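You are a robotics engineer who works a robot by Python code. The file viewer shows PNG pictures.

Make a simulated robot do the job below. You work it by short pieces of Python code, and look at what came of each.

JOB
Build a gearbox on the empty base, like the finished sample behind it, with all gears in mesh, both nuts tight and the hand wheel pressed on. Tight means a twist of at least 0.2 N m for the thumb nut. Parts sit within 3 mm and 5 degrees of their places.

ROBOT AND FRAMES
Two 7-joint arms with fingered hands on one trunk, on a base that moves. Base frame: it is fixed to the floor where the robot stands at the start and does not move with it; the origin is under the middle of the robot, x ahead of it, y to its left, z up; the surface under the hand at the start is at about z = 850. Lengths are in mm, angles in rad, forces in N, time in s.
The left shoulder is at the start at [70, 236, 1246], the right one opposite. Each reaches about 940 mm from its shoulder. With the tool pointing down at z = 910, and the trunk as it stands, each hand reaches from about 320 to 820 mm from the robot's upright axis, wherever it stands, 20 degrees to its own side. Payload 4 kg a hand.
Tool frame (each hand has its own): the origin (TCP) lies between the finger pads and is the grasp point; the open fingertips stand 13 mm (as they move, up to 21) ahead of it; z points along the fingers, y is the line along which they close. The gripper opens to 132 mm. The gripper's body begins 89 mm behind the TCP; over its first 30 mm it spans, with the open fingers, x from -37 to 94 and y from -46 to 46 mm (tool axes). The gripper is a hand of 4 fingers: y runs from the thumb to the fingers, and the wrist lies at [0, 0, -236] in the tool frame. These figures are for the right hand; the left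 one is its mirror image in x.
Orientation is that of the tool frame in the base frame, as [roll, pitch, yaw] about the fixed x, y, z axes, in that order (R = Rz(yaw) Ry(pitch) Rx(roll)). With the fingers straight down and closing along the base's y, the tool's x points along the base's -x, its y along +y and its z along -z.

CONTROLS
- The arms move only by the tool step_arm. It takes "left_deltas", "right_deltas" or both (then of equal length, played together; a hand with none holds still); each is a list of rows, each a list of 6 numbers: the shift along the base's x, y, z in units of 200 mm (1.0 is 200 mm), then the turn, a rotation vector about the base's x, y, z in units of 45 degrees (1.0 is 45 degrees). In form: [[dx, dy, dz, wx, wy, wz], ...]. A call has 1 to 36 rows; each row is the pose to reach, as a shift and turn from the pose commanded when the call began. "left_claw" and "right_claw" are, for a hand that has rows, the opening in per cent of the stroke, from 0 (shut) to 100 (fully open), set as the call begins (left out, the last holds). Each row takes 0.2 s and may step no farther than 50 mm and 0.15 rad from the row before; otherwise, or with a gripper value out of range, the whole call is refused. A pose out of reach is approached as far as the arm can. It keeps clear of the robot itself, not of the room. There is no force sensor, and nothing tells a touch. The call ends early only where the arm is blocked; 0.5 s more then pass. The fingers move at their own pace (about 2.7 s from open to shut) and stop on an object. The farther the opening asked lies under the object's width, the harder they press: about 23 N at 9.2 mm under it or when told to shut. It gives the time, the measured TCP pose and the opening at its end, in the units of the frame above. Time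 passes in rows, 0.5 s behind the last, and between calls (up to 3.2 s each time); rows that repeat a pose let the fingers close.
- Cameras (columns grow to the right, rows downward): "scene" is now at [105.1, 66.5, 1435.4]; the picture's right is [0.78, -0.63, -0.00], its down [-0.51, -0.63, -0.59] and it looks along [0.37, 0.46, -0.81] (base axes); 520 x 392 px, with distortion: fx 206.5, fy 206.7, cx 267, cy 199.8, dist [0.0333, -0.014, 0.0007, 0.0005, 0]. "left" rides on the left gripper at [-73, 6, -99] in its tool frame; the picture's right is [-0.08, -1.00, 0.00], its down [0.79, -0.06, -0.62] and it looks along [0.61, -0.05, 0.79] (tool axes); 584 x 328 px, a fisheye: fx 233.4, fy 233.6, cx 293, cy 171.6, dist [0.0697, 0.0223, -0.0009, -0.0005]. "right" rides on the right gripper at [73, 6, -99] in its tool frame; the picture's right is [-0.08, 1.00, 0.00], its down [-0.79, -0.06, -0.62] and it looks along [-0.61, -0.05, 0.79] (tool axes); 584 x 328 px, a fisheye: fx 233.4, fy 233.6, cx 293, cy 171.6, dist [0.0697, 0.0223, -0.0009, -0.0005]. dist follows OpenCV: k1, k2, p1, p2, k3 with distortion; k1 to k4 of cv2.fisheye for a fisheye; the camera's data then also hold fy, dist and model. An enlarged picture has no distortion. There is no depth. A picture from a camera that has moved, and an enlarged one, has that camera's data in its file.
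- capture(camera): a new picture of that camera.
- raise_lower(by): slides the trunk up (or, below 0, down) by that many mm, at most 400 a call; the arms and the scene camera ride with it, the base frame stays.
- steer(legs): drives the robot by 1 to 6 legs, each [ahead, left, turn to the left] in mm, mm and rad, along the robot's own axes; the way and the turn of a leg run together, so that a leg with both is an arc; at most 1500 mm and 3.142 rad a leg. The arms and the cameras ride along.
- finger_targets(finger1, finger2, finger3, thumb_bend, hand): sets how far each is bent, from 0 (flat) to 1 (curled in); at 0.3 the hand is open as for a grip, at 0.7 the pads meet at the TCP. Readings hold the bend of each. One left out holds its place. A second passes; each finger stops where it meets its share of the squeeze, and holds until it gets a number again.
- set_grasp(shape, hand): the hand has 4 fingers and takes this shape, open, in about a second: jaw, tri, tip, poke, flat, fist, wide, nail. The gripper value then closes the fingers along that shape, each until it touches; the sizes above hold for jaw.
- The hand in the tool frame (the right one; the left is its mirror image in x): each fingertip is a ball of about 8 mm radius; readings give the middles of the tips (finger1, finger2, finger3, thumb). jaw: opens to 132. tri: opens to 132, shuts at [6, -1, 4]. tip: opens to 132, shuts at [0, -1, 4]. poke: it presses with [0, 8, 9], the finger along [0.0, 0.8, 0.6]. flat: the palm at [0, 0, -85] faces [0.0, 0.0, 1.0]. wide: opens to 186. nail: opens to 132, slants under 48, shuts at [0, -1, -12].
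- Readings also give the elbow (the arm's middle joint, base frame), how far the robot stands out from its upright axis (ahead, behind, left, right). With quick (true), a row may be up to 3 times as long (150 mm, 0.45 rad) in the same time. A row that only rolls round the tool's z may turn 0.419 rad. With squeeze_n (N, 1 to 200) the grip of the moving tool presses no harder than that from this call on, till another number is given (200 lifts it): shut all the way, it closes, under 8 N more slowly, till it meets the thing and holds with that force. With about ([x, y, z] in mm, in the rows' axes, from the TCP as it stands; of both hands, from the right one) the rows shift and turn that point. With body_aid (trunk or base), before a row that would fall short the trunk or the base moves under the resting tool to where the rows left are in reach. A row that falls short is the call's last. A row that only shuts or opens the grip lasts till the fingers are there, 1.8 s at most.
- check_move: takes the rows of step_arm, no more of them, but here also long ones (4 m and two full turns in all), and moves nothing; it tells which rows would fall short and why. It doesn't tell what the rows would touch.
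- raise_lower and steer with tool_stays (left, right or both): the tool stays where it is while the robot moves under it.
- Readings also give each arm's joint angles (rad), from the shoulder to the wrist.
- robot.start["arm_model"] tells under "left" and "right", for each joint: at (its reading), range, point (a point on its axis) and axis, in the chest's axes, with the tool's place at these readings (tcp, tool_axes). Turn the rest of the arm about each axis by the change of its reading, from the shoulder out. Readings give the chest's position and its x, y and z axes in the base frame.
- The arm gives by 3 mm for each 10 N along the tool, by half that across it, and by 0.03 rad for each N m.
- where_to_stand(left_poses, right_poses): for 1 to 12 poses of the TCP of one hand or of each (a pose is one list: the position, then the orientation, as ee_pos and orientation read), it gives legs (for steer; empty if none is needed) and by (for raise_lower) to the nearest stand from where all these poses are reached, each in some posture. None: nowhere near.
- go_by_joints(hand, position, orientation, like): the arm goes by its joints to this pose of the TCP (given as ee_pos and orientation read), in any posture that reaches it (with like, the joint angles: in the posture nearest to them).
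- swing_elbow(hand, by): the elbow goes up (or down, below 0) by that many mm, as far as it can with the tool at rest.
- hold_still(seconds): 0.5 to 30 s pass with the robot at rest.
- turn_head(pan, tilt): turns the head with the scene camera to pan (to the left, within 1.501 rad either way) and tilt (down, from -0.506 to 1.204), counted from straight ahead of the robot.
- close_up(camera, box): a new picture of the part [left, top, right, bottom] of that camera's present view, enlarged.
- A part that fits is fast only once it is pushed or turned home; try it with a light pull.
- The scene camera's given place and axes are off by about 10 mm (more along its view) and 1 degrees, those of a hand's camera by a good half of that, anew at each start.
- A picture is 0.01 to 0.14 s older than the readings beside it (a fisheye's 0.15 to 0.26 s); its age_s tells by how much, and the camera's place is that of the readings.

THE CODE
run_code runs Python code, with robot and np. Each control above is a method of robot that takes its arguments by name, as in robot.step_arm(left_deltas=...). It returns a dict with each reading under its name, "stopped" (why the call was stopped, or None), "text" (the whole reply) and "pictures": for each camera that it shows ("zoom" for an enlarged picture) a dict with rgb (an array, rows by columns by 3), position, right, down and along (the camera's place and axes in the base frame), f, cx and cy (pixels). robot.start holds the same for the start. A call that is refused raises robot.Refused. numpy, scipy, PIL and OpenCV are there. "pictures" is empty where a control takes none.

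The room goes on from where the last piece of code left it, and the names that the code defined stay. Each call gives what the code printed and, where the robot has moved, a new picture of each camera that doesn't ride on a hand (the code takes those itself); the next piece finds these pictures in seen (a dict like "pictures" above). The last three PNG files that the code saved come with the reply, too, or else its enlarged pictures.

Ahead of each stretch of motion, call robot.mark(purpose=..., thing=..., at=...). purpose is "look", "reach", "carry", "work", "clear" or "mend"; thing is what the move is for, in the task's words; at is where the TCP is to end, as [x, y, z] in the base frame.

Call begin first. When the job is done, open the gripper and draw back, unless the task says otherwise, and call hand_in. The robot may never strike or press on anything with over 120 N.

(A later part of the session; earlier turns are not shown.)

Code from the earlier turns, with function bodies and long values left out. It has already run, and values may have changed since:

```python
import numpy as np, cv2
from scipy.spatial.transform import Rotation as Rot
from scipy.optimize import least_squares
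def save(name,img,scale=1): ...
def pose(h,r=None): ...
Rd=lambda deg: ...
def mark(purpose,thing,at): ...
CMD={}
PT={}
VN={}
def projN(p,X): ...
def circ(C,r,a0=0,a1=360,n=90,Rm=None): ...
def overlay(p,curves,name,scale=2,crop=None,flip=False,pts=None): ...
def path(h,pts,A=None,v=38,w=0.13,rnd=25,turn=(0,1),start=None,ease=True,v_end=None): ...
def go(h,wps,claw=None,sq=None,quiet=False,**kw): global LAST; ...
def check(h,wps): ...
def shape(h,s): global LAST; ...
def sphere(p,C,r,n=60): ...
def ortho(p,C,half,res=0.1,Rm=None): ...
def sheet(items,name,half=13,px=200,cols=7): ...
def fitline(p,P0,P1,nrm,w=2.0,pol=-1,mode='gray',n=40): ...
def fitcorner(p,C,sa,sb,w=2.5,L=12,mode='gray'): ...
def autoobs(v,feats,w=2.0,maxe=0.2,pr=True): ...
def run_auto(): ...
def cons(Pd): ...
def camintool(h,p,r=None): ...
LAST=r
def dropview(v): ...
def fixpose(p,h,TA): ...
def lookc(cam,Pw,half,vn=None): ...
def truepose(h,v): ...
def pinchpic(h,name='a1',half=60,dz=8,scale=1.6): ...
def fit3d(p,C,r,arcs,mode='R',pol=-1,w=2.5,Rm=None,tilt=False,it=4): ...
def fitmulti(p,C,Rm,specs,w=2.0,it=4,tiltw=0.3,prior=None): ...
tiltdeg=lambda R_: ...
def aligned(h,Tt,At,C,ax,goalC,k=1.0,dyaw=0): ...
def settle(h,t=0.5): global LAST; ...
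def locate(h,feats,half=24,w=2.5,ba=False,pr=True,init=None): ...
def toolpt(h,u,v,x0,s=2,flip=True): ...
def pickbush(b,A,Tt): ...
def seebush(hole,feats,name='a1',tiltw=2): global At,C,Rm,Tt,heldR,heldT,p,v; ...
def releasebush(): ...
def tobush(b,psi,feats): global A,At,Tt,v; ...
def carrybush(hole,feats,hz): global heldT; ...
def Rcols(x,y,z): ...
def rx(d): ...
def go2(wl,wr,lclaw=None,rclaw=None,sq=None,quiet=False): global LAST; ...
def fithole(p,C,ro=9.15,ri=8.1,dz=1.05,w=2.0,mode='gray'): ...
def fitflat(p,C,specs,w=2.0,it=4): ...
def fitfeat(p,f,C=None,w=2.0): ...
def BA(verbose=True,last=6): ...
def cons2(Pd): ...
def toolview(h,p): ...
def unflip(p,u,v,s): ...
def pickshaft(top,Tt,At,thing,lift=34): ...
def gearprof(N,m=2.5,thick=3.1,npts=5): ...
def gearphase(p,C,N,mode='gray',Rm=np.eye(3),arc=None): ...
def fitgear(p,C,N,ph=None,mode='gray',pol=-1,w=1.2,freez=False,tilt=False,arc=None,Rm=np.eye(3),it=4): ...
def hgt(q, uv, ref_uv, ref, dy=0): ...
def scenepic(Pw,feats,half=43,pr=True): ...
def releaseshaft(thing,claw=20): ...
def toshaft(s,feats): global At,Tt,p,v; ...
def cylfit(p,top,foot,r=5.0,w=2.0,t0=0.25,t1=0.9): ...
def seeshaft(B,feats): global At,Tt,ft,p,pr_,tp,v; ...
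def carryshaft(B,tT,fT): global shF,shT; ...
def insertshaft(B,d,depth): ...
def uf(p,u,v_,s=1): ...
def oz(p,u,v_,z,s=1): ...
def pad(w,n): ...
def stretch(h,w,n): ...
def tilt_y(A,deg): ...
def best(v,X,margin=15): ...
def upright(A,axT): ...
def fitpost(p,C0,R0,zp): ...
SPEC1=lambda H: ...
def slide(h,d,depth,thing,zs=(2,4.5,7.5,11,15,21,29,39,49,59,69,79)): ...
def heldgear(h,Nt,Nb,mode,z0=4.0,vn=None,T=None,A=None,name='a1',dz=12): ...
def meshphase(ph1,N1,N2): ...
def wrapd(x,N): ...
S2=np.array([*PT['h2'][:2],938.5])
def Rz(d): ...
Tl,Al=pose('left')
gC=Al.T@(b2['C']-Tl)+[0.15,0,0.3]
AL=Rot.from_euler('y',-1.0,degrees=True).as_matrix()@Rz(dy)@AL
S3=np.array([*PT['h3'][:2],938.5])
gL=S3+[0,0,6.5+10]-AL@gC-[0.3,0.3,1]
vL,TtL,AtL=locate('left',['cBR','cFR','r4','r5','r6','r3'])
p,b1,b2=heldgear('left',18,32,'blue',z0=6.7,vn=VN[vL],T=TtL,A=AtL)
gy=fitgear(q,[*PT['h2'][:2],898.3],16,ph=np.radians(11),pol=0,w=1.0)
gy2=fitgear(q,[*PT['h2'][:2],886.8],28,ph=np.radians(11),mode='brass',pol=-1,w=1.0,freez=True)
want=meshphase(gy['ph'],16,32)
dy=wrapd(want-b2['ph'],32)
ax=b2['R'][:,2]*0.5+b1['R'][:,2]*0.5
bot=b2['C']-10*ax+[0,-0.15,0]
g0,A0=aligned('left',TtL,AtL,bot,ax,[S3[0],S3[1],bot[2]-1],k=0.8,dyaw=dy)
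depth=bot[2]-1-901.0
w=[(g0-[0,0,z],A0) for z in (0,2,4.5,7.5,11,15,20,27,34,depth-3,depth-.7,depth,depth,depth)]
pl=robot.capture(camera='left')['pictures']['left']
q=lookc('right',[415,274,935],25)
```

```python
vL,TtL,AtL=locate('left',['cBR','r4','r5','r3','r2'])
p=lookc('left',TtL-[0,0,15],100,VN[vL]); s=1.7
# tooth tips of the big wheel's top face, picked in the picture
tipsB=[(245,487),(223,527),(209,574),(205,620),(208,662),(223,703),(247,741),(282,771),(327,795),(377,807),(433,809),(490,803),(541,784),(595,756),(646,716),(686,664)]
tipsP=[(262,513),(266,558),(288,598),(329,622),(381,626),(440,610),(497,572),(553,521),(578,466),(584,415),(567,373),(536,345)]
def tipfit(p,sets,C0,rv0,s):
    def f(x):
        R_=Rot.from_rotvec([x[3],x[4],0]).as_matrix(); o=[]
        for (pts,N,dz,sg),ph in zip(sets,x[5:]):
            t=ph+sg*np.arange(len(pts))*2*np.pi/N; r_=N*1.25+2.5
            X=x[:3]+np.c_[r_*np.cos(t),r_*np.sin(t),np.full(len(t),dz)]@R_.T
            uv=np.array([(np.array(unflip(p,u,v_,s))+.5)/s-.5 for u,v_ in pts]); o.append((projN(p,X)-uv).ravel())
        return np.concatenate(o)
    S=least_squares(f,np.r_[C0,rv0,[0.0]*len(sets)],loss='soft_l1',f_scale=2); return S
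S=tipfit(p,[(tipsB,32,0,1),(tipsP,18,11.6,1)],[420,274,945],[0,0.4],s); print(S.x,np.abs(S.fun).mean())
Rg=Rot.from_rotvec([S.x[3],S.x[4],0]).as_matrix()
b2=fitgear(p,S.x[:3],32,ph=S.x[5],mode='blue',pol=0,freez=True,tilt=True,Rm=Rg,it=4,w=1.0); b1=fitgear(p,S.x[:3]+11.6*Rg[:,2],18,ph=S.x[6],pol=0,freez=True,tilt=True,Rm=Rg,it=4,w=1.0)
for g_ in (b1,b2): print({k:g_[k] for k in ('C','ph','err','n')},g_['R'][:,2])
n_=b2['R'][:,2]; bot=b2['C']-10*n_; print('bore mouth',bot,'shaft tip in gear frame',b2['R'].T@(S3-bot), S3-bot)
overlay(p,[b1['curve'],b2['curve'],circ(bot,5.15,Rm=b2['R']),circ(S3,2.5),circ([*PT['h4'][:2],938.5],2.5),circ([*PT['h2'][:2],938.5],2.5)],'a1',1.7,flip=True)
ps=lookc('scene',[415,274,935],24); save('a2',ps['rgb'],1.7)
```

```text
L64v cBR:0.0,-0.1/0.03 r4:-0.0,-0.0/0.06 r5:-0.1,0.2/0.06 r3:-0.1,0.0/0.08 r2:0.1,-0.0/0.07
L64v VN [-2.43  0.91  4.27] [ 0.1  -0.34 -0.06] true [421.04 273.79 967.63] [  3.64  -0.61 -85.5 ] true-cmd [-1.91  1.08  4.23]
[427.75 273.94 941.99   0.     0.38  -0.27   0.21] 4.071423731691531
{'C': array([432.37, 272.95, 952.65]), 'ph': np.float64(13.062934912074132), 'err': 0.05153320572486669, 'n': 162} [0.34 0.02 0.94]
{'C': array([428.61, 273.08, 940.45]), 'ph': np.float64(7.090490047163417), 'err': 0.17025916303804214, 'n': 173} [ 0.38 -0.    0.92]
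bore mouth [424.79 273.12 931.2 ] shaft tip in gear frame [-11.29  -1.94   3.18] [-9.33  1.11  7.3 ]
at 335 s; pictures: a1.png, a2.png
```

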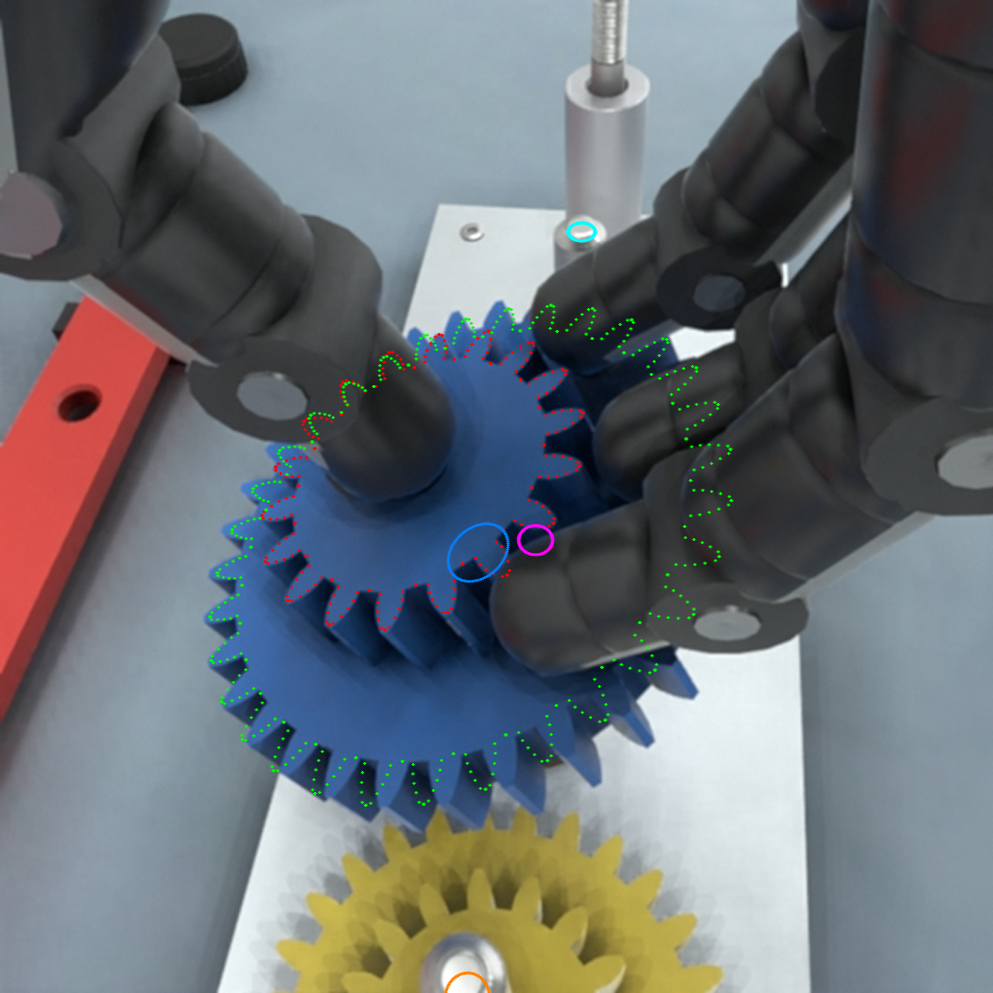

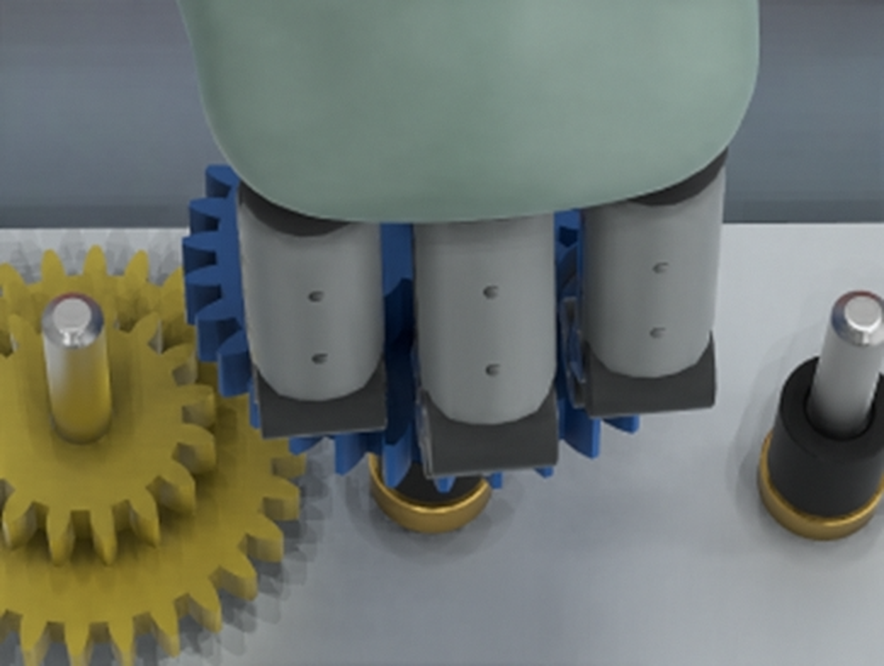

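```python
def gearmodel(C,R_,Nt,Nb,dph,dz=11.6):
    Pt,Nt_=gearprof(Nt,thick=3.57); Pb,Nb_=gearprof(Nb,thick=3.57); Q=Rz(dph)
    return C+Pt@R_.T, C+(Pb@Q.T-[0,0,dz])@R_.T
def enh(im,g=0.6): return (255*(im/255.)**g).astype(np.uint8)
p=lookc('left',TtL+[8,0,-15],75,VN[vL])
b1=fitgear(p,b1['C'],18,ph=np.radians(13.06),pol=0,freez=True,tilt=True,Rm=Rot.from_rotvec([-0.02,0.345,0]).as_matrix(),it=5,w=0.8); print({k:b1[k] for k in ('C','ph','err','n','off')},b1['R'][:,2])
ct,cb=gearmodel(b1['C'],b1['R'],18,32,-14.38)
pe=dict(p); pe['rgb']=enh(p['rgb'])
overlay(pe,[ct,cb,cb-10*b1['R'][:,2],circ(b1['C'],5.15,Rm=b1['R'])],'a1',1.9,flip=True)
q=lookc('left',b1['C'],25,VN[vL]); q['rgb']=enh(q['rgb'],0.5)
overlay(q,[circ(b1['C'],5.15,Rm=b1['R']),sphere(q,TtL+AtL@np.array([0.1,-11.4,4.0]),9.3)],'a2',1.4,flip=True)
```

```text
{'C': array([432.4 , 272.97, 952.63]), 'ph': np.float64(12.870608400867914), 'err': 0.03319112097789692, 'n': 168, 'off': 0.23261301437995738} [0.34 0.02 0.94]
at 335 s; pictures: a1.png, a2.png
```

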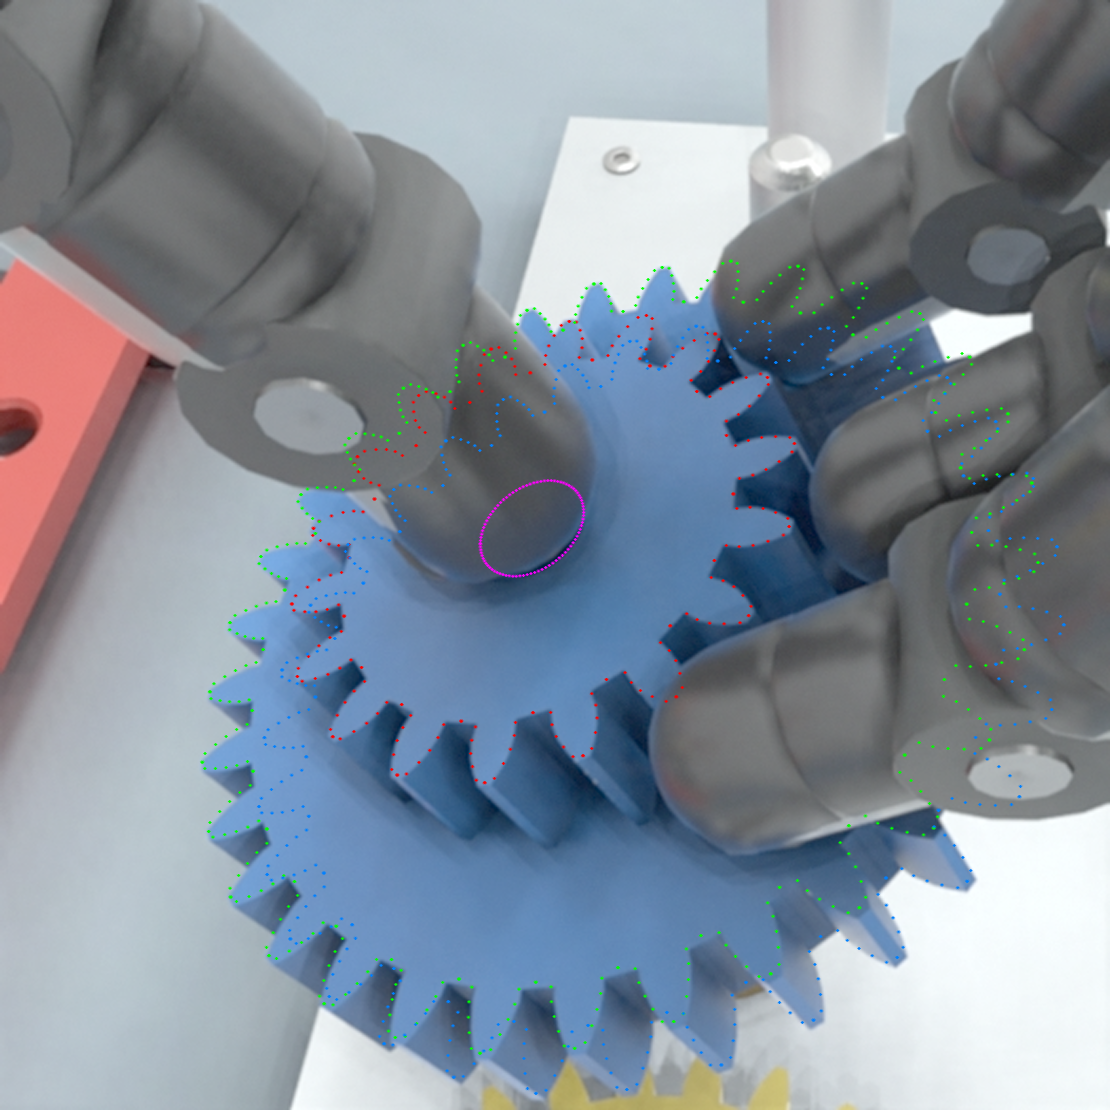

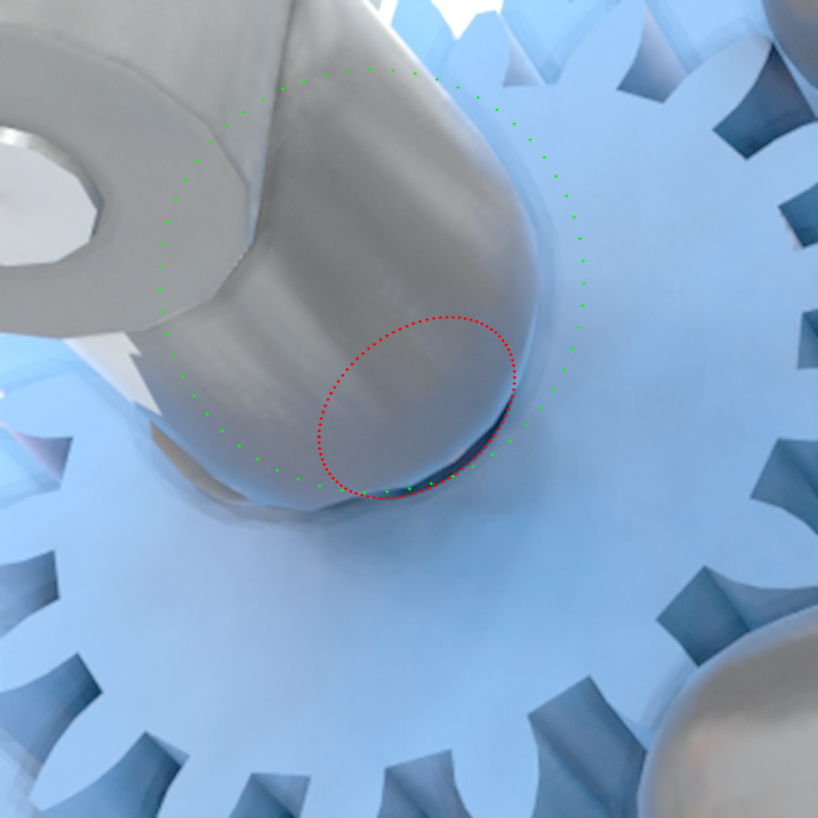

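```python
TL,AL=CMD['left']; mark('mend','blue gear',TL+[2.5,0,-1])
Ry=lambda d:Rot.from_euler('y',d,degrees=True).as_matrix()
w=[(TL+np.array([2.5,0,-1.0])*f,Ry(1.2*f)@AL) for f in (0.25,0.5,0.75,1,1,1)]
r=go('left',w,claw=29); print(r['left_fingertips'])
def seeblue(C0,R0,name='a1'):
    global vL,TtL,AtL,b1,p
    vL,TtL,AtL=locate('left',['cBR','r4','r5','r3','r2'])
    p=lookc('left',TtL+[5,0,-15],85,VN[vL]); save('a0',enh(p['rgb'])[::-1,::-1],1.7)
seeblue(b1['C'],b1['R'])
```

```text
t=336.6 left T=[424.24 273.11 963.7 ] rxyz=[  1.87  -0.63 -85.26] gap=41.8 q=[1.74, 0.103, -1.904, 1.939, -1.215, 0.007, 0.328]
    meas-cmd [-1.22  0.4   1.3 ] [-0.06  0.23  0.16]
[[-23.0, 27.9, 5.0], [0.2, 36.2, 5.3], [23.3, 27.0, 6.6], [-1.0, -29.0, 4.1]]
L65v cBR:-0.0,-0.0/0.04 r4:-0.1,-0.1/0.05 r5:0.1,0.1/0.06 r3:-0.0,-0.0/0.09 r2:0.1,0.0/0.06
L65v VN [-0.52 -1.04 -0.56] [-0.05  0.02  0.05] true [423.76 271.99 963.21] [  1.85  -0.68 -85.21] true-cmd [-1.69 -0.73  0.81]
at 337 s; pictures: scene, a0.png
```

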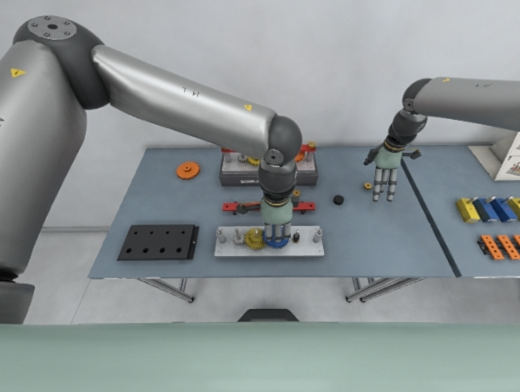

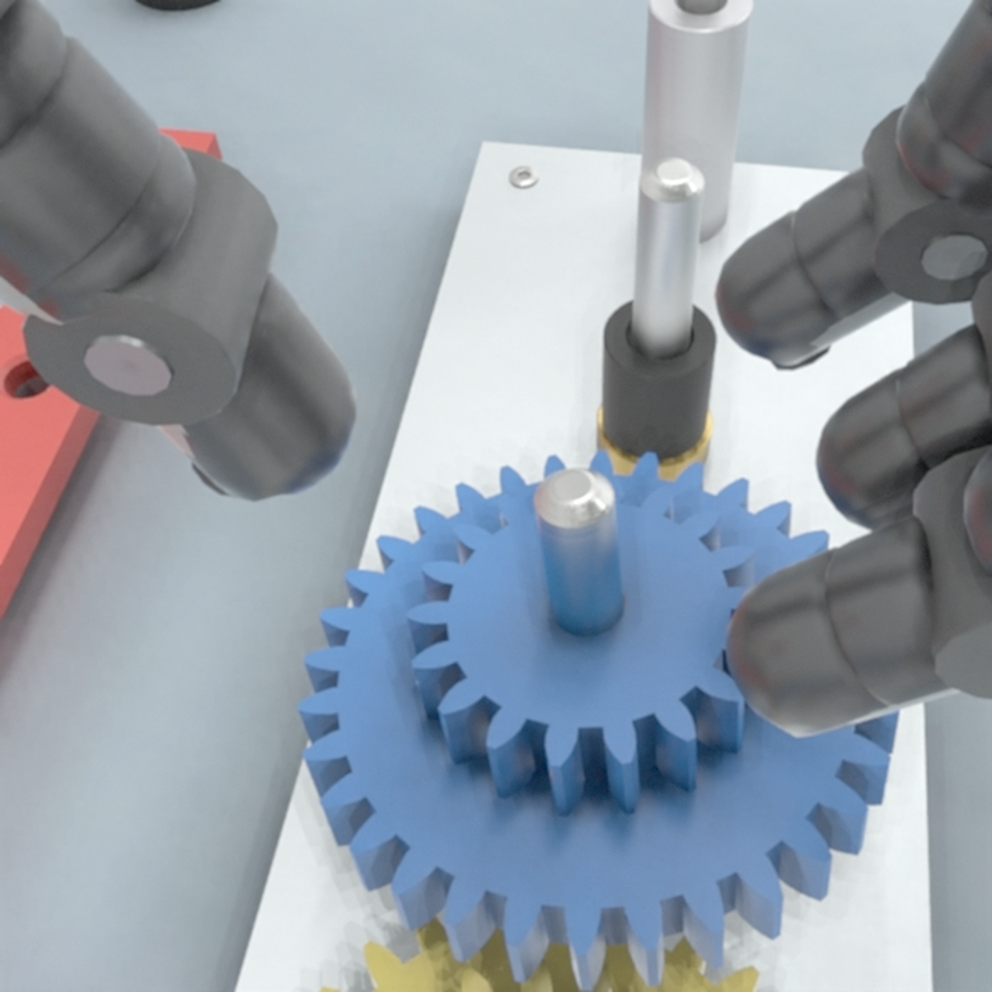

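```python
p=lookc('left',[415.5,280,910],72,VN[vL])
b1=fitgear(p,[415.5,274.2,920],18,pol=0,freez=True,tilt=True,w=1.5,it=6); b2=fitgear(p,b1['C']-[0,0,11.6],32,mode='blue',pol=0,freez=True,tilt=True,w=1.2,it=5)
for g_ in (b1,b2): print({k:g_[k] for k in ('C','ph','err','n','off')},g_['R'][:,2])
overlay(p,[b1['curve'],b2['curve'],circ(S3,2.5),circ(S2,2.5)],'a1',1.7,flip=True)
q=lookc('left',[*PT['h2'][:2],898],62,VN[vL])
gy=fitgear(q,[*PT['h2'][:2],898.3],16,ph=np.radians(11.9),pol=0,w=1.0,arc=(90,130)); gy2=fitgear(q,[*PT['h2'][:2],886.8],28,ph=np.radians(11.9),mode='brass',pol=-1,w=1.0,freez=True,arc=(90,130))
for g_ in (gy,gy2): print({k:g_[k] for k in ('C','ph','err','n','off')})
overlay(q,[gy['curve'],gy2['curve'],circ(S2,2.5)],'a0',1.5,flip=True)
ps=lookc('scene',[415,290,910],28); overlay(ps,[circ([*PT[k][:2],938.5],2.5) for k in ('h2','h3','h4')]+[circ([*PT['h1'][:2],958.5],2.5),circ(PT['B4'],11)],'a2',1.8)
```

```text
{'C': array([415.13, 275.45, 922.93]), 'ph': np.float64(2.574113171260993), 'err': 0.14434808185630038, 'n': 116, 'off': 0.012362258907576426} [-0.01 -0.01  1.  ]
{'C': array([415.06, 276.36, 913.9 ]), 'ph': np.float64(4.242185463120282), 'err': 0.17658349203440515, 'n': 235, 'off': -0.14783461103919518} [ 0.01 -0.02  1.  ]
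{'C': array([415.59, 334.28, 898.3 ]), 'ph': np.float64(12.55435596754554), 'err': 0.17252945222977314, 'n': 94, 'off': -0.05128710662888678}
{'C': array([415.25, 333.8 , 891.02]), 'ph': np.float64(11.97242979823197), 'err': 0.20677272704850141, 'n': 102, 'off': -0.0831993705269387}
at 337 s; pictures: a1.png, a0.png, a2.png
```

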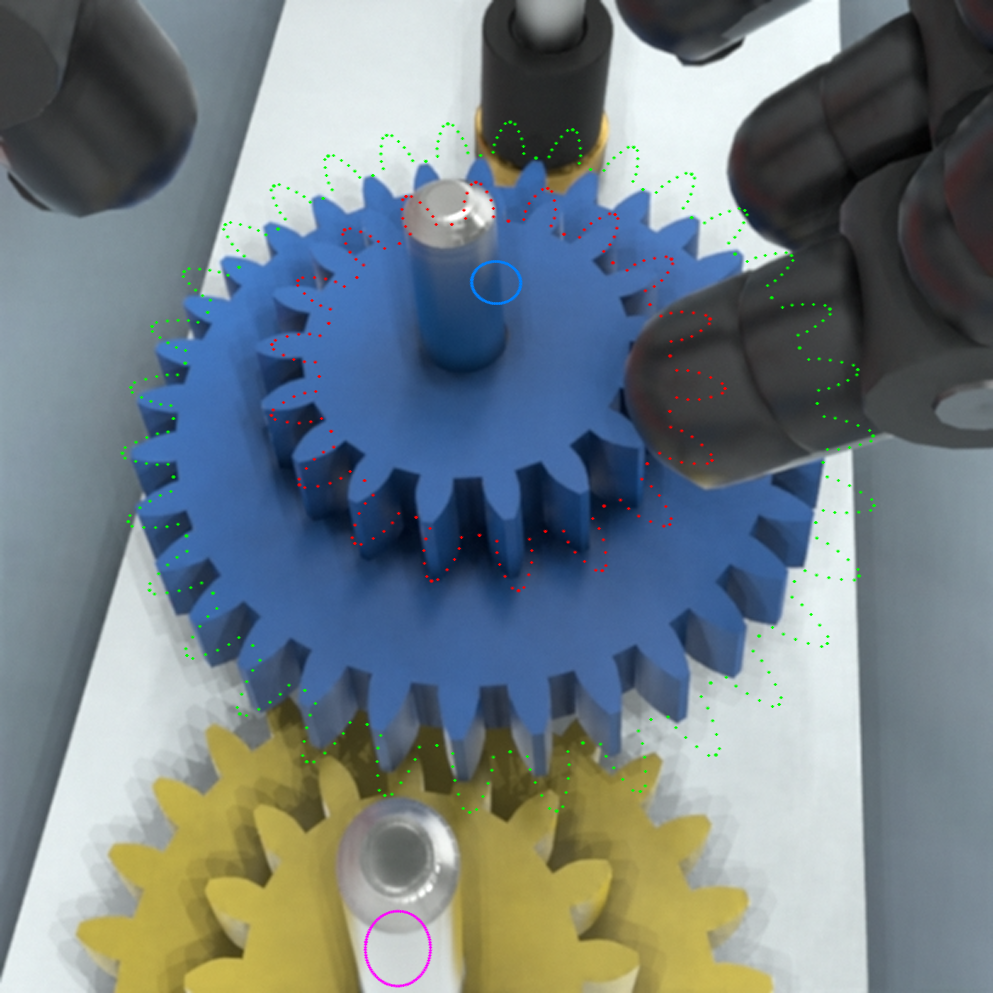

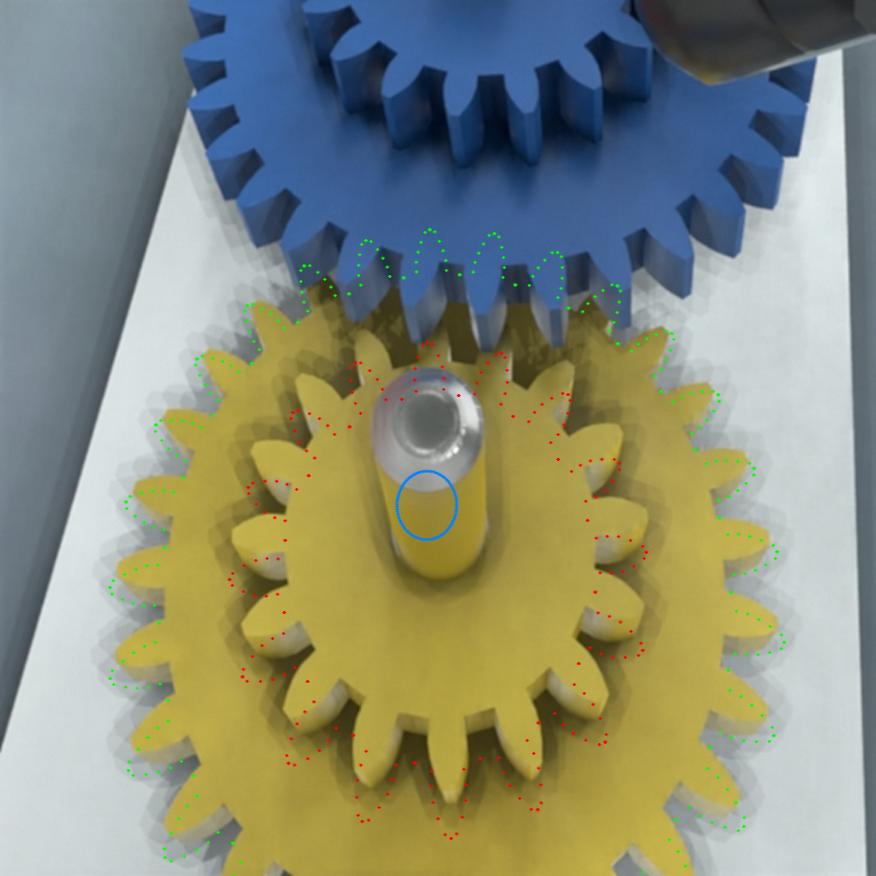

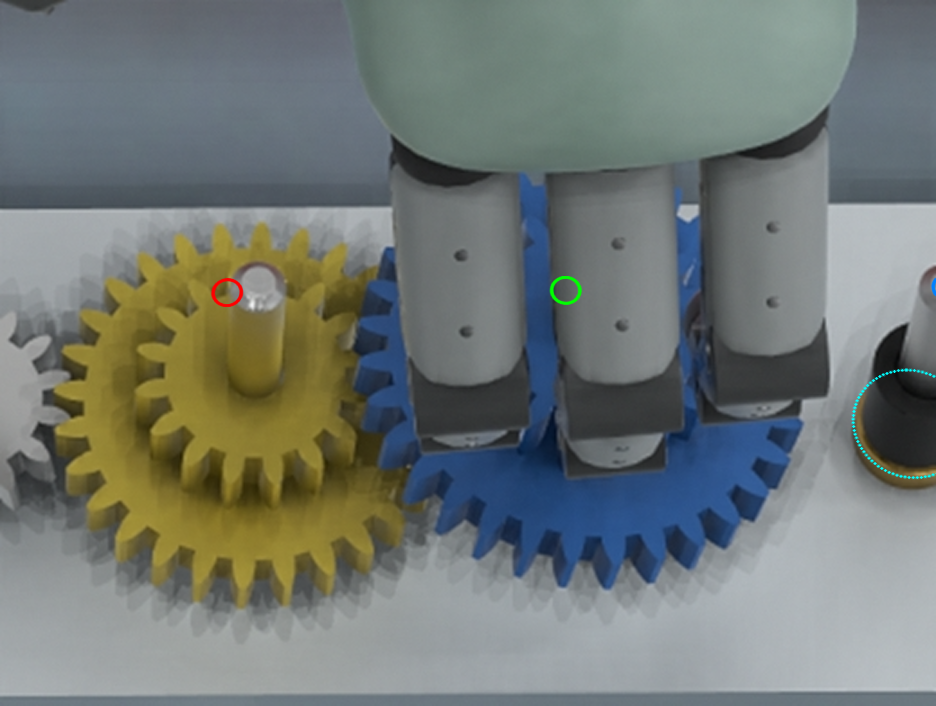

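```python
def fitcomp(p,Ctop,n0,Nt,Nb,mode,arc=None,dz=11.6,pr=True):
    Rm=Rot.from_rotvec(np.cross([0,0,1],np.array(n0)/np.linalg.norm(n0))).as_matrix(); bb=None
    for ph in np.arange(0,360/Nt,360/Nt/6):
        g=fitgear(p,Ctop,Nt,ph=np.radians(ph),pol=0,freez=True,tilt=True,w=1.5,it=5,Rm=Rm,arc=arc)
        if bb is None or g['err']<bb['err']: bb=g
    g1=bb; Rm=Rot.from_rotvec(np.cross([0,0,1],g1['R'][:,2])).as_matrix(); bb=None
    for ph in np.arange(0,360/Nb,360/Nb/5):
        g=fitgear(p,g1['C']-dz*g1['R'][:,2],Nb,ph=np.radians(ph),mode=mode,pol=0,freez=True,tilt=True,w=1.0,it=4,Rm=Rm,arc=arc)
        if bb is None or g['err']<bb['err']: bb=g
    if pr:
        for g_ in (g1,bb): print({k:np.round(g_[k],2) for k in ('C','ph','err','n','off')},np.round(g_['R'][:,2],3))
    return g1,bb
b1,b2=fitcomp(p,oz(p,462,335,920,1.7),[.05,-.11,1],18,32,'gray')
overlay(p,[b1['curve'],b2['curve']],'a1',1.7,flip=True); print('shaft3 top',oz(p,451,203,938.3,1.7),'shaft2 top',oz(p,398,858,938.3,1.7))
gy,gy2=fitcomp(q,oz(q,440,530,898,1.5),[0,-.07,1],16,28,'gray',arc=(90,135))
overlay(q,[gy['curve'],gy2['curve']],'a0',1.5,flip=True)
```

```text
{'C': array([419.8 , 266.59, 912.51]), 'ph': np.float64(9.43), 'err': np.float64(0.03), 'n': np.int64(165), 'off': np.float64(0.23)} [ 0.09 -0.15  0.98]
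{'C': array([418.63, 269.04, 901.7 ]), 'ph': np.float64(6.2), 'err': np.float64(0.04), 'n': np.int64(305), 'off': np.float64(0.19)} [ 0.09 -0.16  0.98]
shaft3 top [421.29 265.22 938.3 ] shaft2 top [416.35 328.14 938.3 ]
{'C': array([416.02, 330.57, 898.85]), 'ph': np.float64(11.84), 'err': np.float64(0.03), 'n': np.int64(120), 'off': np.float64(0.22)} [ 0.02 -0.1   0.99]
{'C': array([415.73, 331.82, 887.52]), 'ph': np.float64(11.76), 'err': np.float64(0.03), 'n': np.int64(189), 'off': np.float64(0.16)} [ 0.02 -0.1   0.99]
at 337 s; pictures: a1.png, a0.png
```

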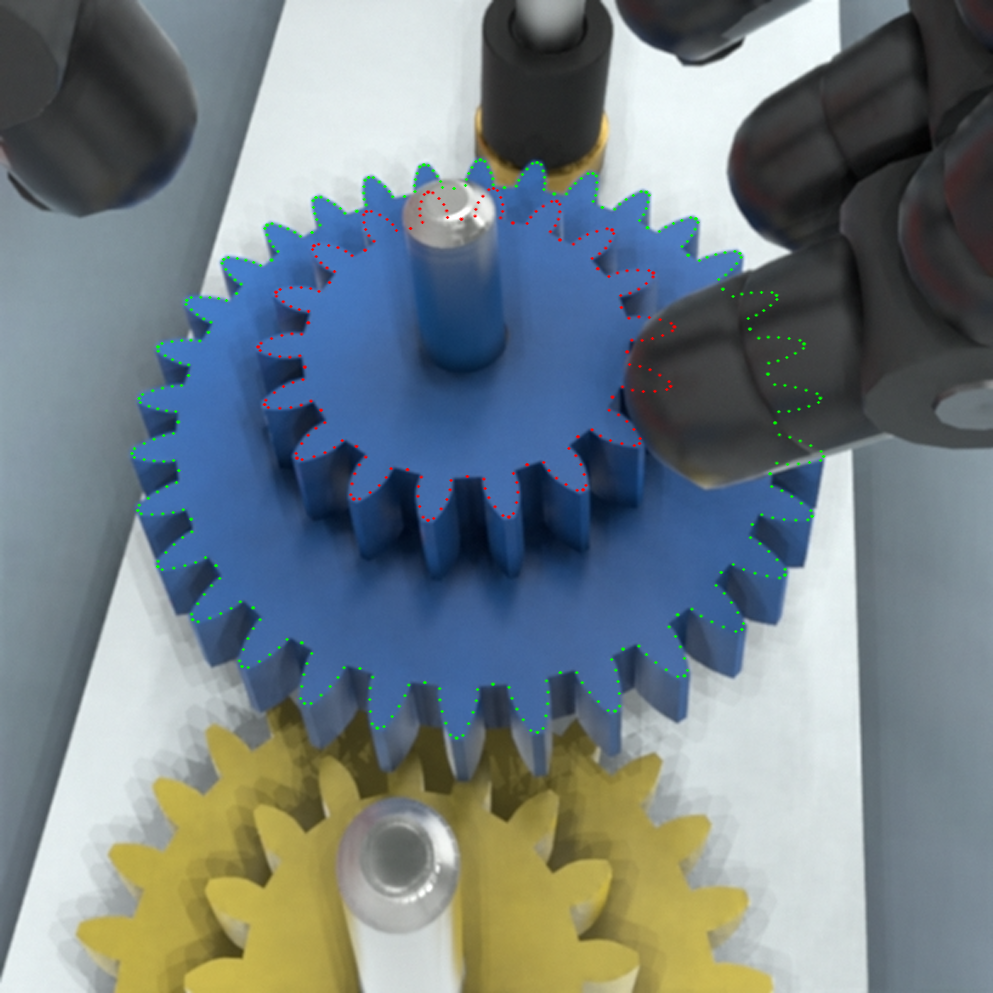

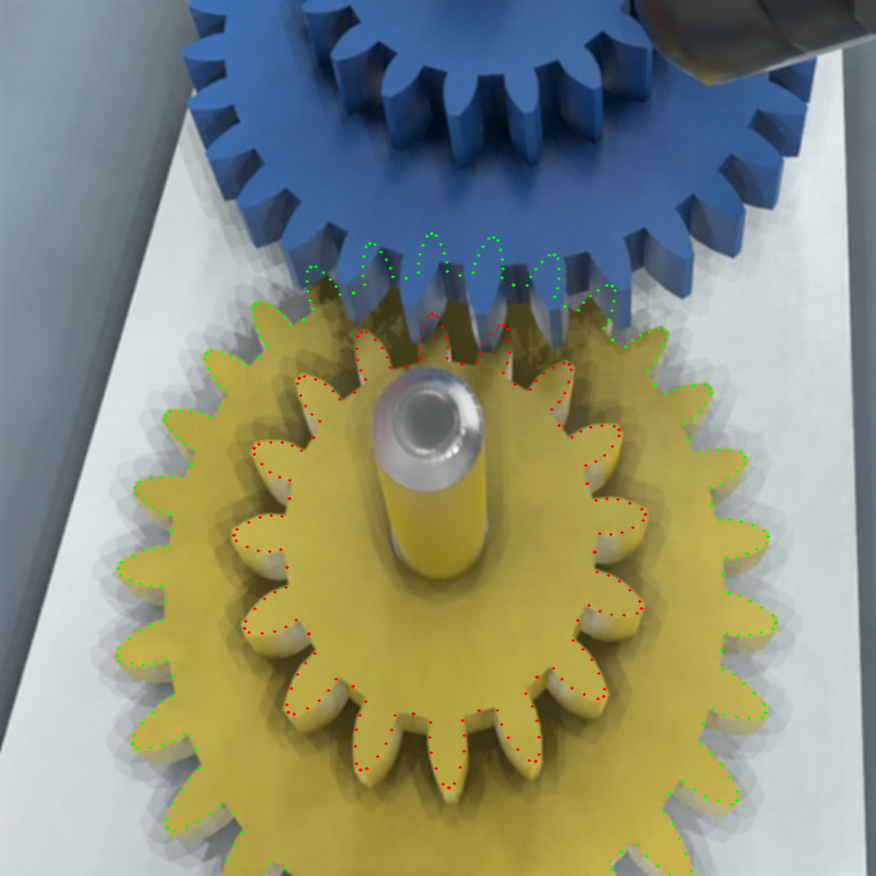

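```python
n_=(b1['R'][:,2]+b2['R'][:,2]); n_/=np.linalg.norm(n_)
Rn=Rot.from_rotvec(np.cross([0,0,1],n_)/np.linalg.norm(np.cross([0,0,1],n_))*np.arccos(n_[2])).as_matrix()
Agoal=Rn@Rd(-90.6); Tgoal=b2['C']-Agoal@np.array([0,-1.0,23])
TL,AL=CMD['left']; A=Agoal@AtL.T@AL; g=TL+(Tgoal-TtL); mark('mend','blue gear',g)
w=path('left',[g+18*n_,g],A,v=10,w=0.06,rnd=8,turn=(0,0.6)); print(len(w))
go('left',w+[w[-1]]*2,claw=47,quiet=True)
vL,TtL,AtL=locate('left',['cBR','r4','r5','r3','r2'])
p=lookc('left',TtL-[0,0,10],100,VN[vL])
b1n,b2n=fitcomp(p,b1['C'],n_,18,32,'gray'); print(AtL.T@(b2n['C']-TtL),AtL.T@b2n['R'][:,2],LAST['left_fingertips'])
overlay(p,[b1n['curve'],b2n['curve']],'a1',1.7,flip=True)
```

```text
7
L66v cBR:-0.1,-0.0/0.02 r4:0.1,-0.1/0.06 r5:0.1,0.1/0.15 r3:-0.0,-0.0/0.06 r2:-0.0,-0.0/0.03
L66v VN [-0.44  0.58 -0.19] [0.04 0.03 0.1 ] true [418.48 264.46 922.87] [ -5.27   8.69 -91.01] true-cmd [-2.9  -1.77 -0.73]
{'C': array([419.55, 267.05, 912.55]), 'ph': np.float64(9.38), 'err': np.float64(0.05), 'n': np.int64(170), 'off': np.float64(0.23)} [ 0.09 -0.15  0.98]
{'C': array([418.5 , 269.26, 901.35]), 'ph': np.float64(6.18), 'err': np.float64(0.03), 'n': np.int64(311), 'off': np.float64(0.18)} [ 0.09 -0.15  0.98]
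[-1.5  -1.96 21.91] [ 0.  0. -1.] [[-22.7, 39.1, 5.1], [-0.8, 40.1, 5.6], [22.7, 38.9, 6.2], [0.1, -40.0, 4.1]]
at 339 s; pictures: scene, a1.png
```

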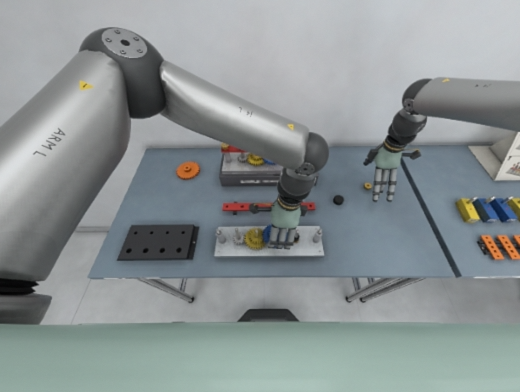

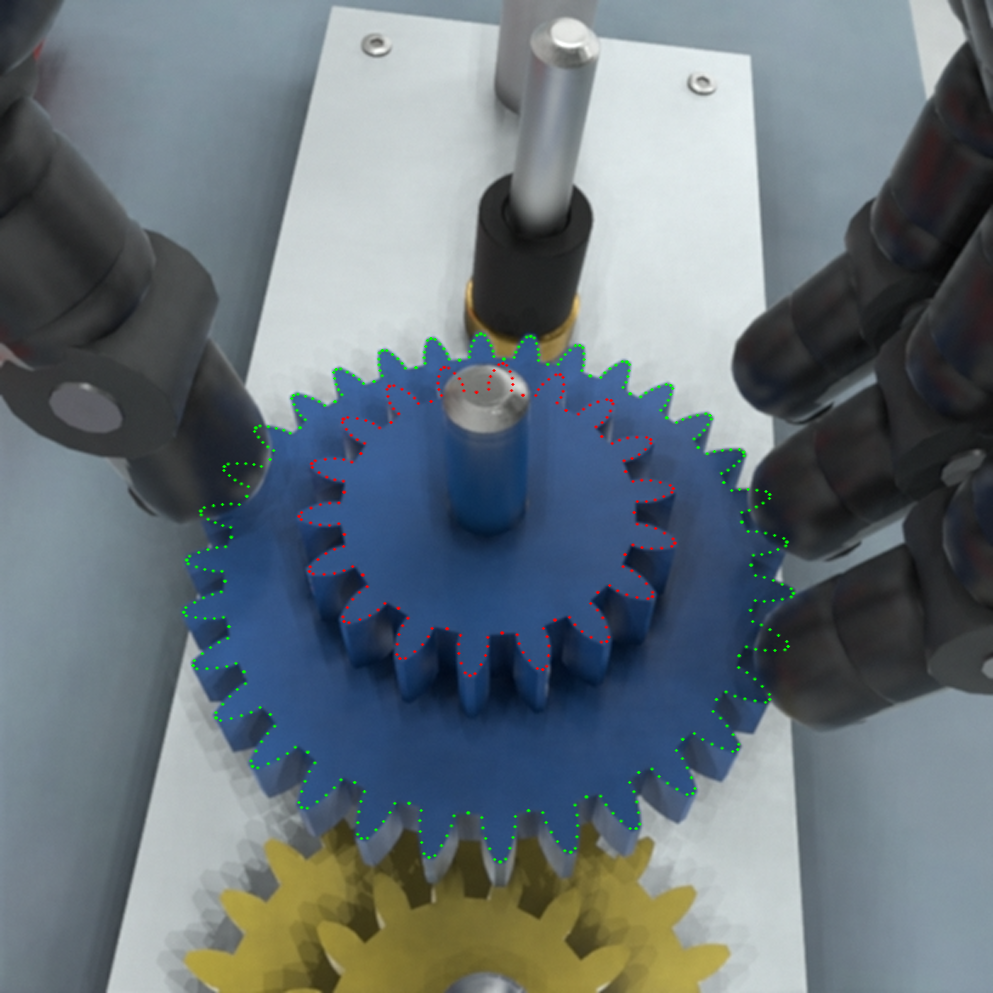

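```python
TL,AL=CMD['left']; d=AtL@np.array([-1.4,-1.0,0]); dn=AtL@np.array([0,0,1.])
go('left',[(TL+d+z*dn,AL) for z in (0.8,2.8,4.4)],claw=42,quiet=True); g=CMD['left'][0]
r=go('left',[(g,AL)]*6,claw=0,sq=12); print(r['left_fingertips'])
vL,TtL,AtL=locate('left',['cBR','r4','r5','r3','r2'])
p=lookc('left',TtL-[0,0,10],100,VN[vL])
b1,b2=fitcomp(p,b1n['C'],n_,18,32,'gray'); print(AtL.T@(b2['C']-TtL),AtL.T@b2['R'][:,2])
overlay(p,[b1['curve'],b2['curve']],'a0',1.5,flip=True)
ft_=np.array(r['left_fingertips']); assert ft_[1,1]-ft_[3,1]<66 and max(ft_[0,1],ft_[2,1])<24
want=meshphase(11.8,16,32); dy=wrapd(want-b2['ph'],32); print(want,dy)
g1_,A1=aligned('left',TtL,AtL,b2['C'],b2['R'][:,2],[S3[0]+0.5,S3[1]+0.3,910.3],k=1.0,dyaw=dy)
w=path('left',[g+3*n_,g1_],A1,v=4,w=0.035,rnd=3,turn=(0.25,1)); print(len(w))
go('left',w+[w[-1]]*2,quiet=True)
vL,TtL,AtL=locate('left',['cBR','r4','r5','r3','r2'])
p=lookc('left',TtL-[0,0,10],100,VN[vL])
b1,b2=fitcomp(p,TtL+AtL@np.array([0,-1,6.2]),[0,0,1],18,32,'gray'); print(AtL.T@(b2['C']-TtL),AtL.T@b2['R'][:,2])
overlay(p,[b1['curve'],b2['curve']],'a1',1.5,flip=True)
q=lookc('left',[*PT['h2'][:2],898],75,VN[vL]); gy,gy2=fitcomp(q,[*PT['h2'][:2],898.3],[0,0,1],16,28,'gray',arc=(90,135))
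overlay(q,[gy['curve'],gy2['curve'],b2['curve']-[0,0,10]],'a2',1.5,flip=True)
```

```text
t=341.4 left T=[420.59 268.52 919.1 ] rxyz=[ -5.25   8.65 -91.11] gap=38.2 q=[1.714, -0.094, -2.046, 1.686, -1.204, 0.201, 0.168]
    meas-cmd [-1.42  0.25 -0.3 ] [-0.23  0.19  0.15]
[[-22.3, 20.9, 5.4], [-0.4, 30.3, 4.9], [22.4, 21.3, 4.1], [0.3, -29.7, 3.9]]
L67v cBR:-0.0,0.0/0.02 r4:0.1,-0.0/0.06 r5:-0.8,0.3/0.23! r3:-0.0,0.0/0.06 r2:-0.0,-0.0/0.06
L67v VN [-0.49 -0.87 -0.39] [-0.    0.03  0.09] true [420.13 267.63 918.71] [ -5.28   8.65 -91.02] true-cmd [-1.88 -0.64 -0.68]
{'C': array([419.48, 267.8 , 913.19]), 'ph': np.float64(9.38), 'err': np.float64(0.07), 'n': np.int64(158), 'off': np.float64(0.22)} [ 0.08 -0.14  0.99]
{'C': array([418.48, 269.88, 902.02]), 'ph': np.float64(6.2), 'err': np.float64(0.06), 'n': np.int64(267), 'off': np.float64(0.15)} [ 0.08 -0.14  0.99]
[ 0.32  0.13 16.92] [-0.01  0.01 -1.  ]
10.974999999999994 4.7738619081138225
8
L68v cBR:-0.1,0.0/0.03 r4:-0.0,-0.1/0.06 r5:0.2,0.1/0.11 r3:-0.0,-0.0/0.05 r2:-0.0,-0.0/0.05
L68v VN [ 0.34 -1.21 -0.5 ] [0.01 0.06 0.03] true [415.92 275.01 928.17] [ -0.26   0.88 -86.15] true-cmd [-2.14 -0.31  0.26]
{'C': array([415.85, 274.49, 922.58]), 'ph': np.float64(13.8), 'err': np.float64(0.05), 'n': np.int64(160), 'off': np.float64(0.25)} [ 0. -0.  1.]
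{'C': array([415.81, 274.83, 911.01]), 'ph': np.float64(10.68), 'err': np.float64(0.07), 'n': np.int64(251), 'off': np.float64(0.19)} [ 0. -0.  1.]
[ 0.43  0.04 17.15] [-0.01  0.   -1.  ]
{'C': array([415.46, 333.53, 898.52]), 'ph': np.float64(11.62), 'err': np.float64(0.02), 'n': np.int64(134), 'off': np.float64(0.19)} [ 0.01 -0.01  1.  ]
{'C': array([415.43, 333.61, 886.7 ]), 'ph': np.float64(11.58), 'err': np.float64(0.03), 'n': np.int64(222), 'off': np.float64(0.17)} [0. 0. 1.]
at 344 s; pictures: scene, a0.png, a1.png, a2.png
```

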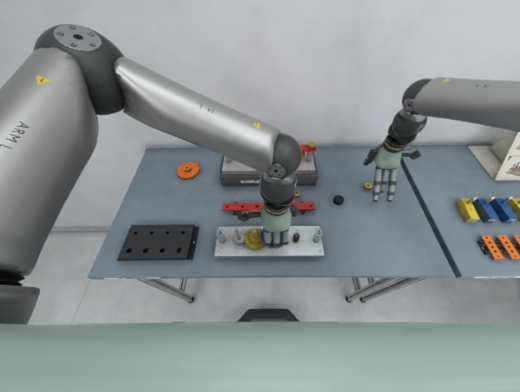

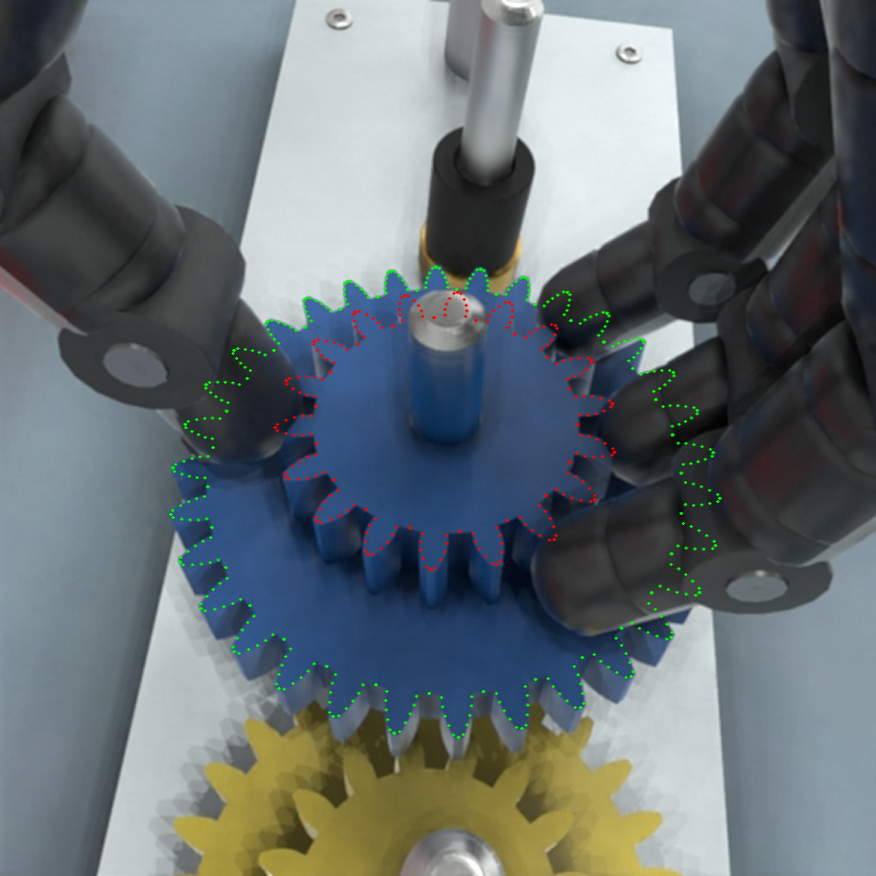

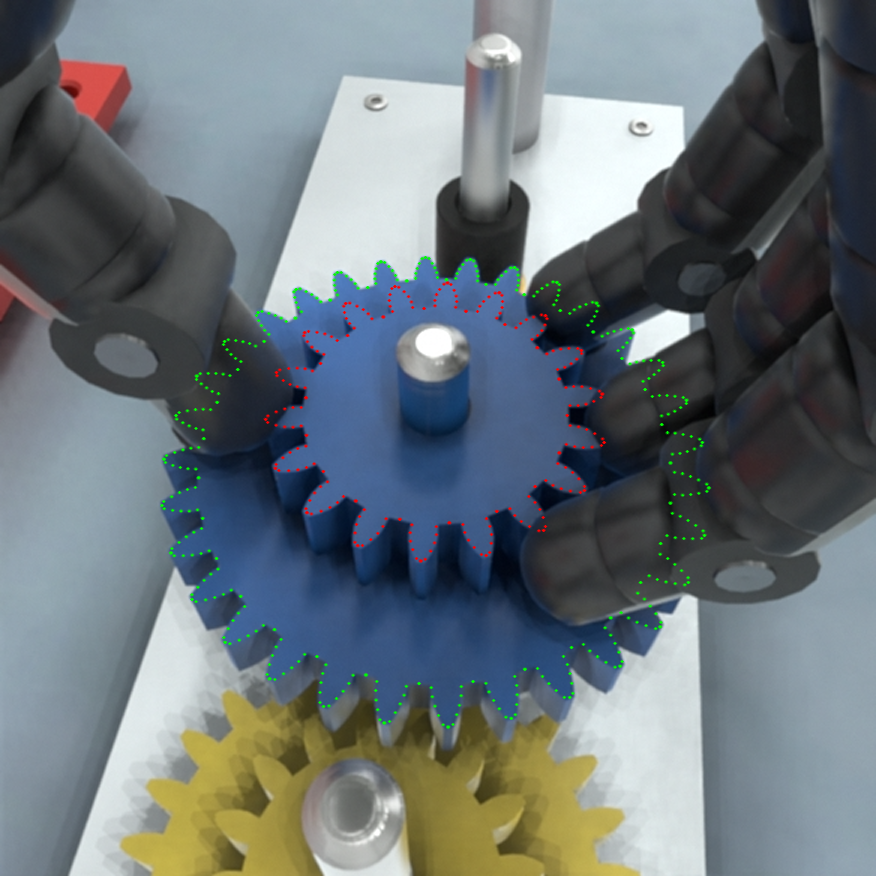

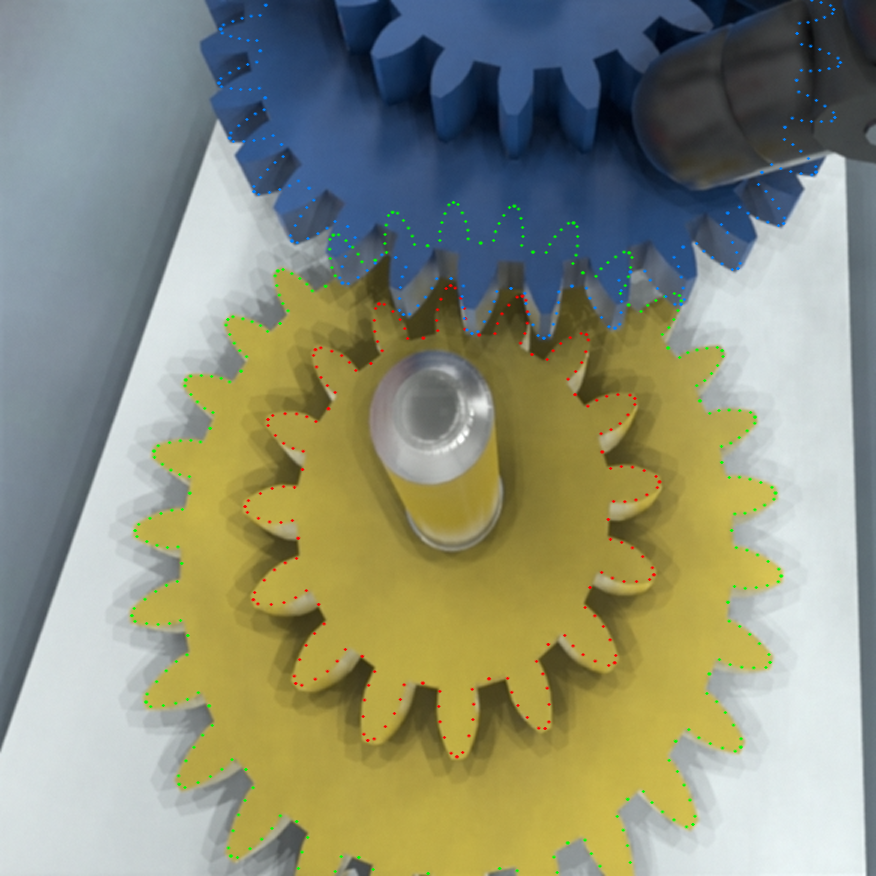

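```python
TL,AL=CMD['left']; TL=TL+[-0.35,-1.5,0]; mark('work','blue gear',TL-[0,0,12.6])
r=go('left',[(TL-[0,0,z],Rz(d)@AL) for z,d in ((0.3,.4),(1.3,.4),(2.3,.4),(3.0,.8),(3.7,0),(4.6,.4),(6.5,.4),(9,.4),(11.3,.4),(12.6,.4),(12.6,.4),(12.6,.4))])
vL,TtL,AtL=locate('left',['cBR','r4','r5','r3','r2'])
p=lookc('left',TtL+[0,15,-10],120,VN[vL])
b1,b2=fitcomp(p,TtL+AtL@np.array([0.3,0,5.6]),[0,0,1],18,32,'gray'); print(AtL.T@(b2['C']-TtL),AtL.T@b2['R'][:,2])
overlay(p,[b1['curve'],b2['curve']],'a1',1.8,flip=True)
```

```text
t=346.0 left T=[414.89 274.55 916.2 ] rxyz=[ -0.55   0.63 -85.66] gap=37.6 q=[1.696, 0.052, -2.021, 1.876, -1.117, -0.002, 0.297]
    meas-cmd [-2.82  0.73  0.89] [-0.26  0.47 -0.02]
L69v cBR:-0.0,0.0/0.03 r4:0.0,-0.0/0.06 r5:-0.3,-0.5/0.32! r3:0.0,-0.0/0.06 r2:-0.0,0.0/0.08
L69v VN [ 0.86 -0.39 -0.3 ] [-0.04  0.02 -0.  ] true [415.72 274.08 915.96] [ -0.57   0.59 -85.66] true-cmd [-1.99  0.26  0.65]
{'C': array([415.58, 273.6 , 910.63]), 'ph': np.float64(14.35), 'err': np.float64(0.07), 'n': np.int64(149), 'off': np.float64(0.21)} [ 0. -0.  1.]
{'C': array([415.51, 273.84, 898.83]), 'ph': np.float64(11.15), 'err': np.float64(0.08), 'n': np.int64(230), 'off': np.float64(0.19)} [ 0. -0.  1.]
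[ 0.4   0.06 17.12] [-0.01  0.01 -1.  ]
at 346 s; pictures: scene, a1.png
```

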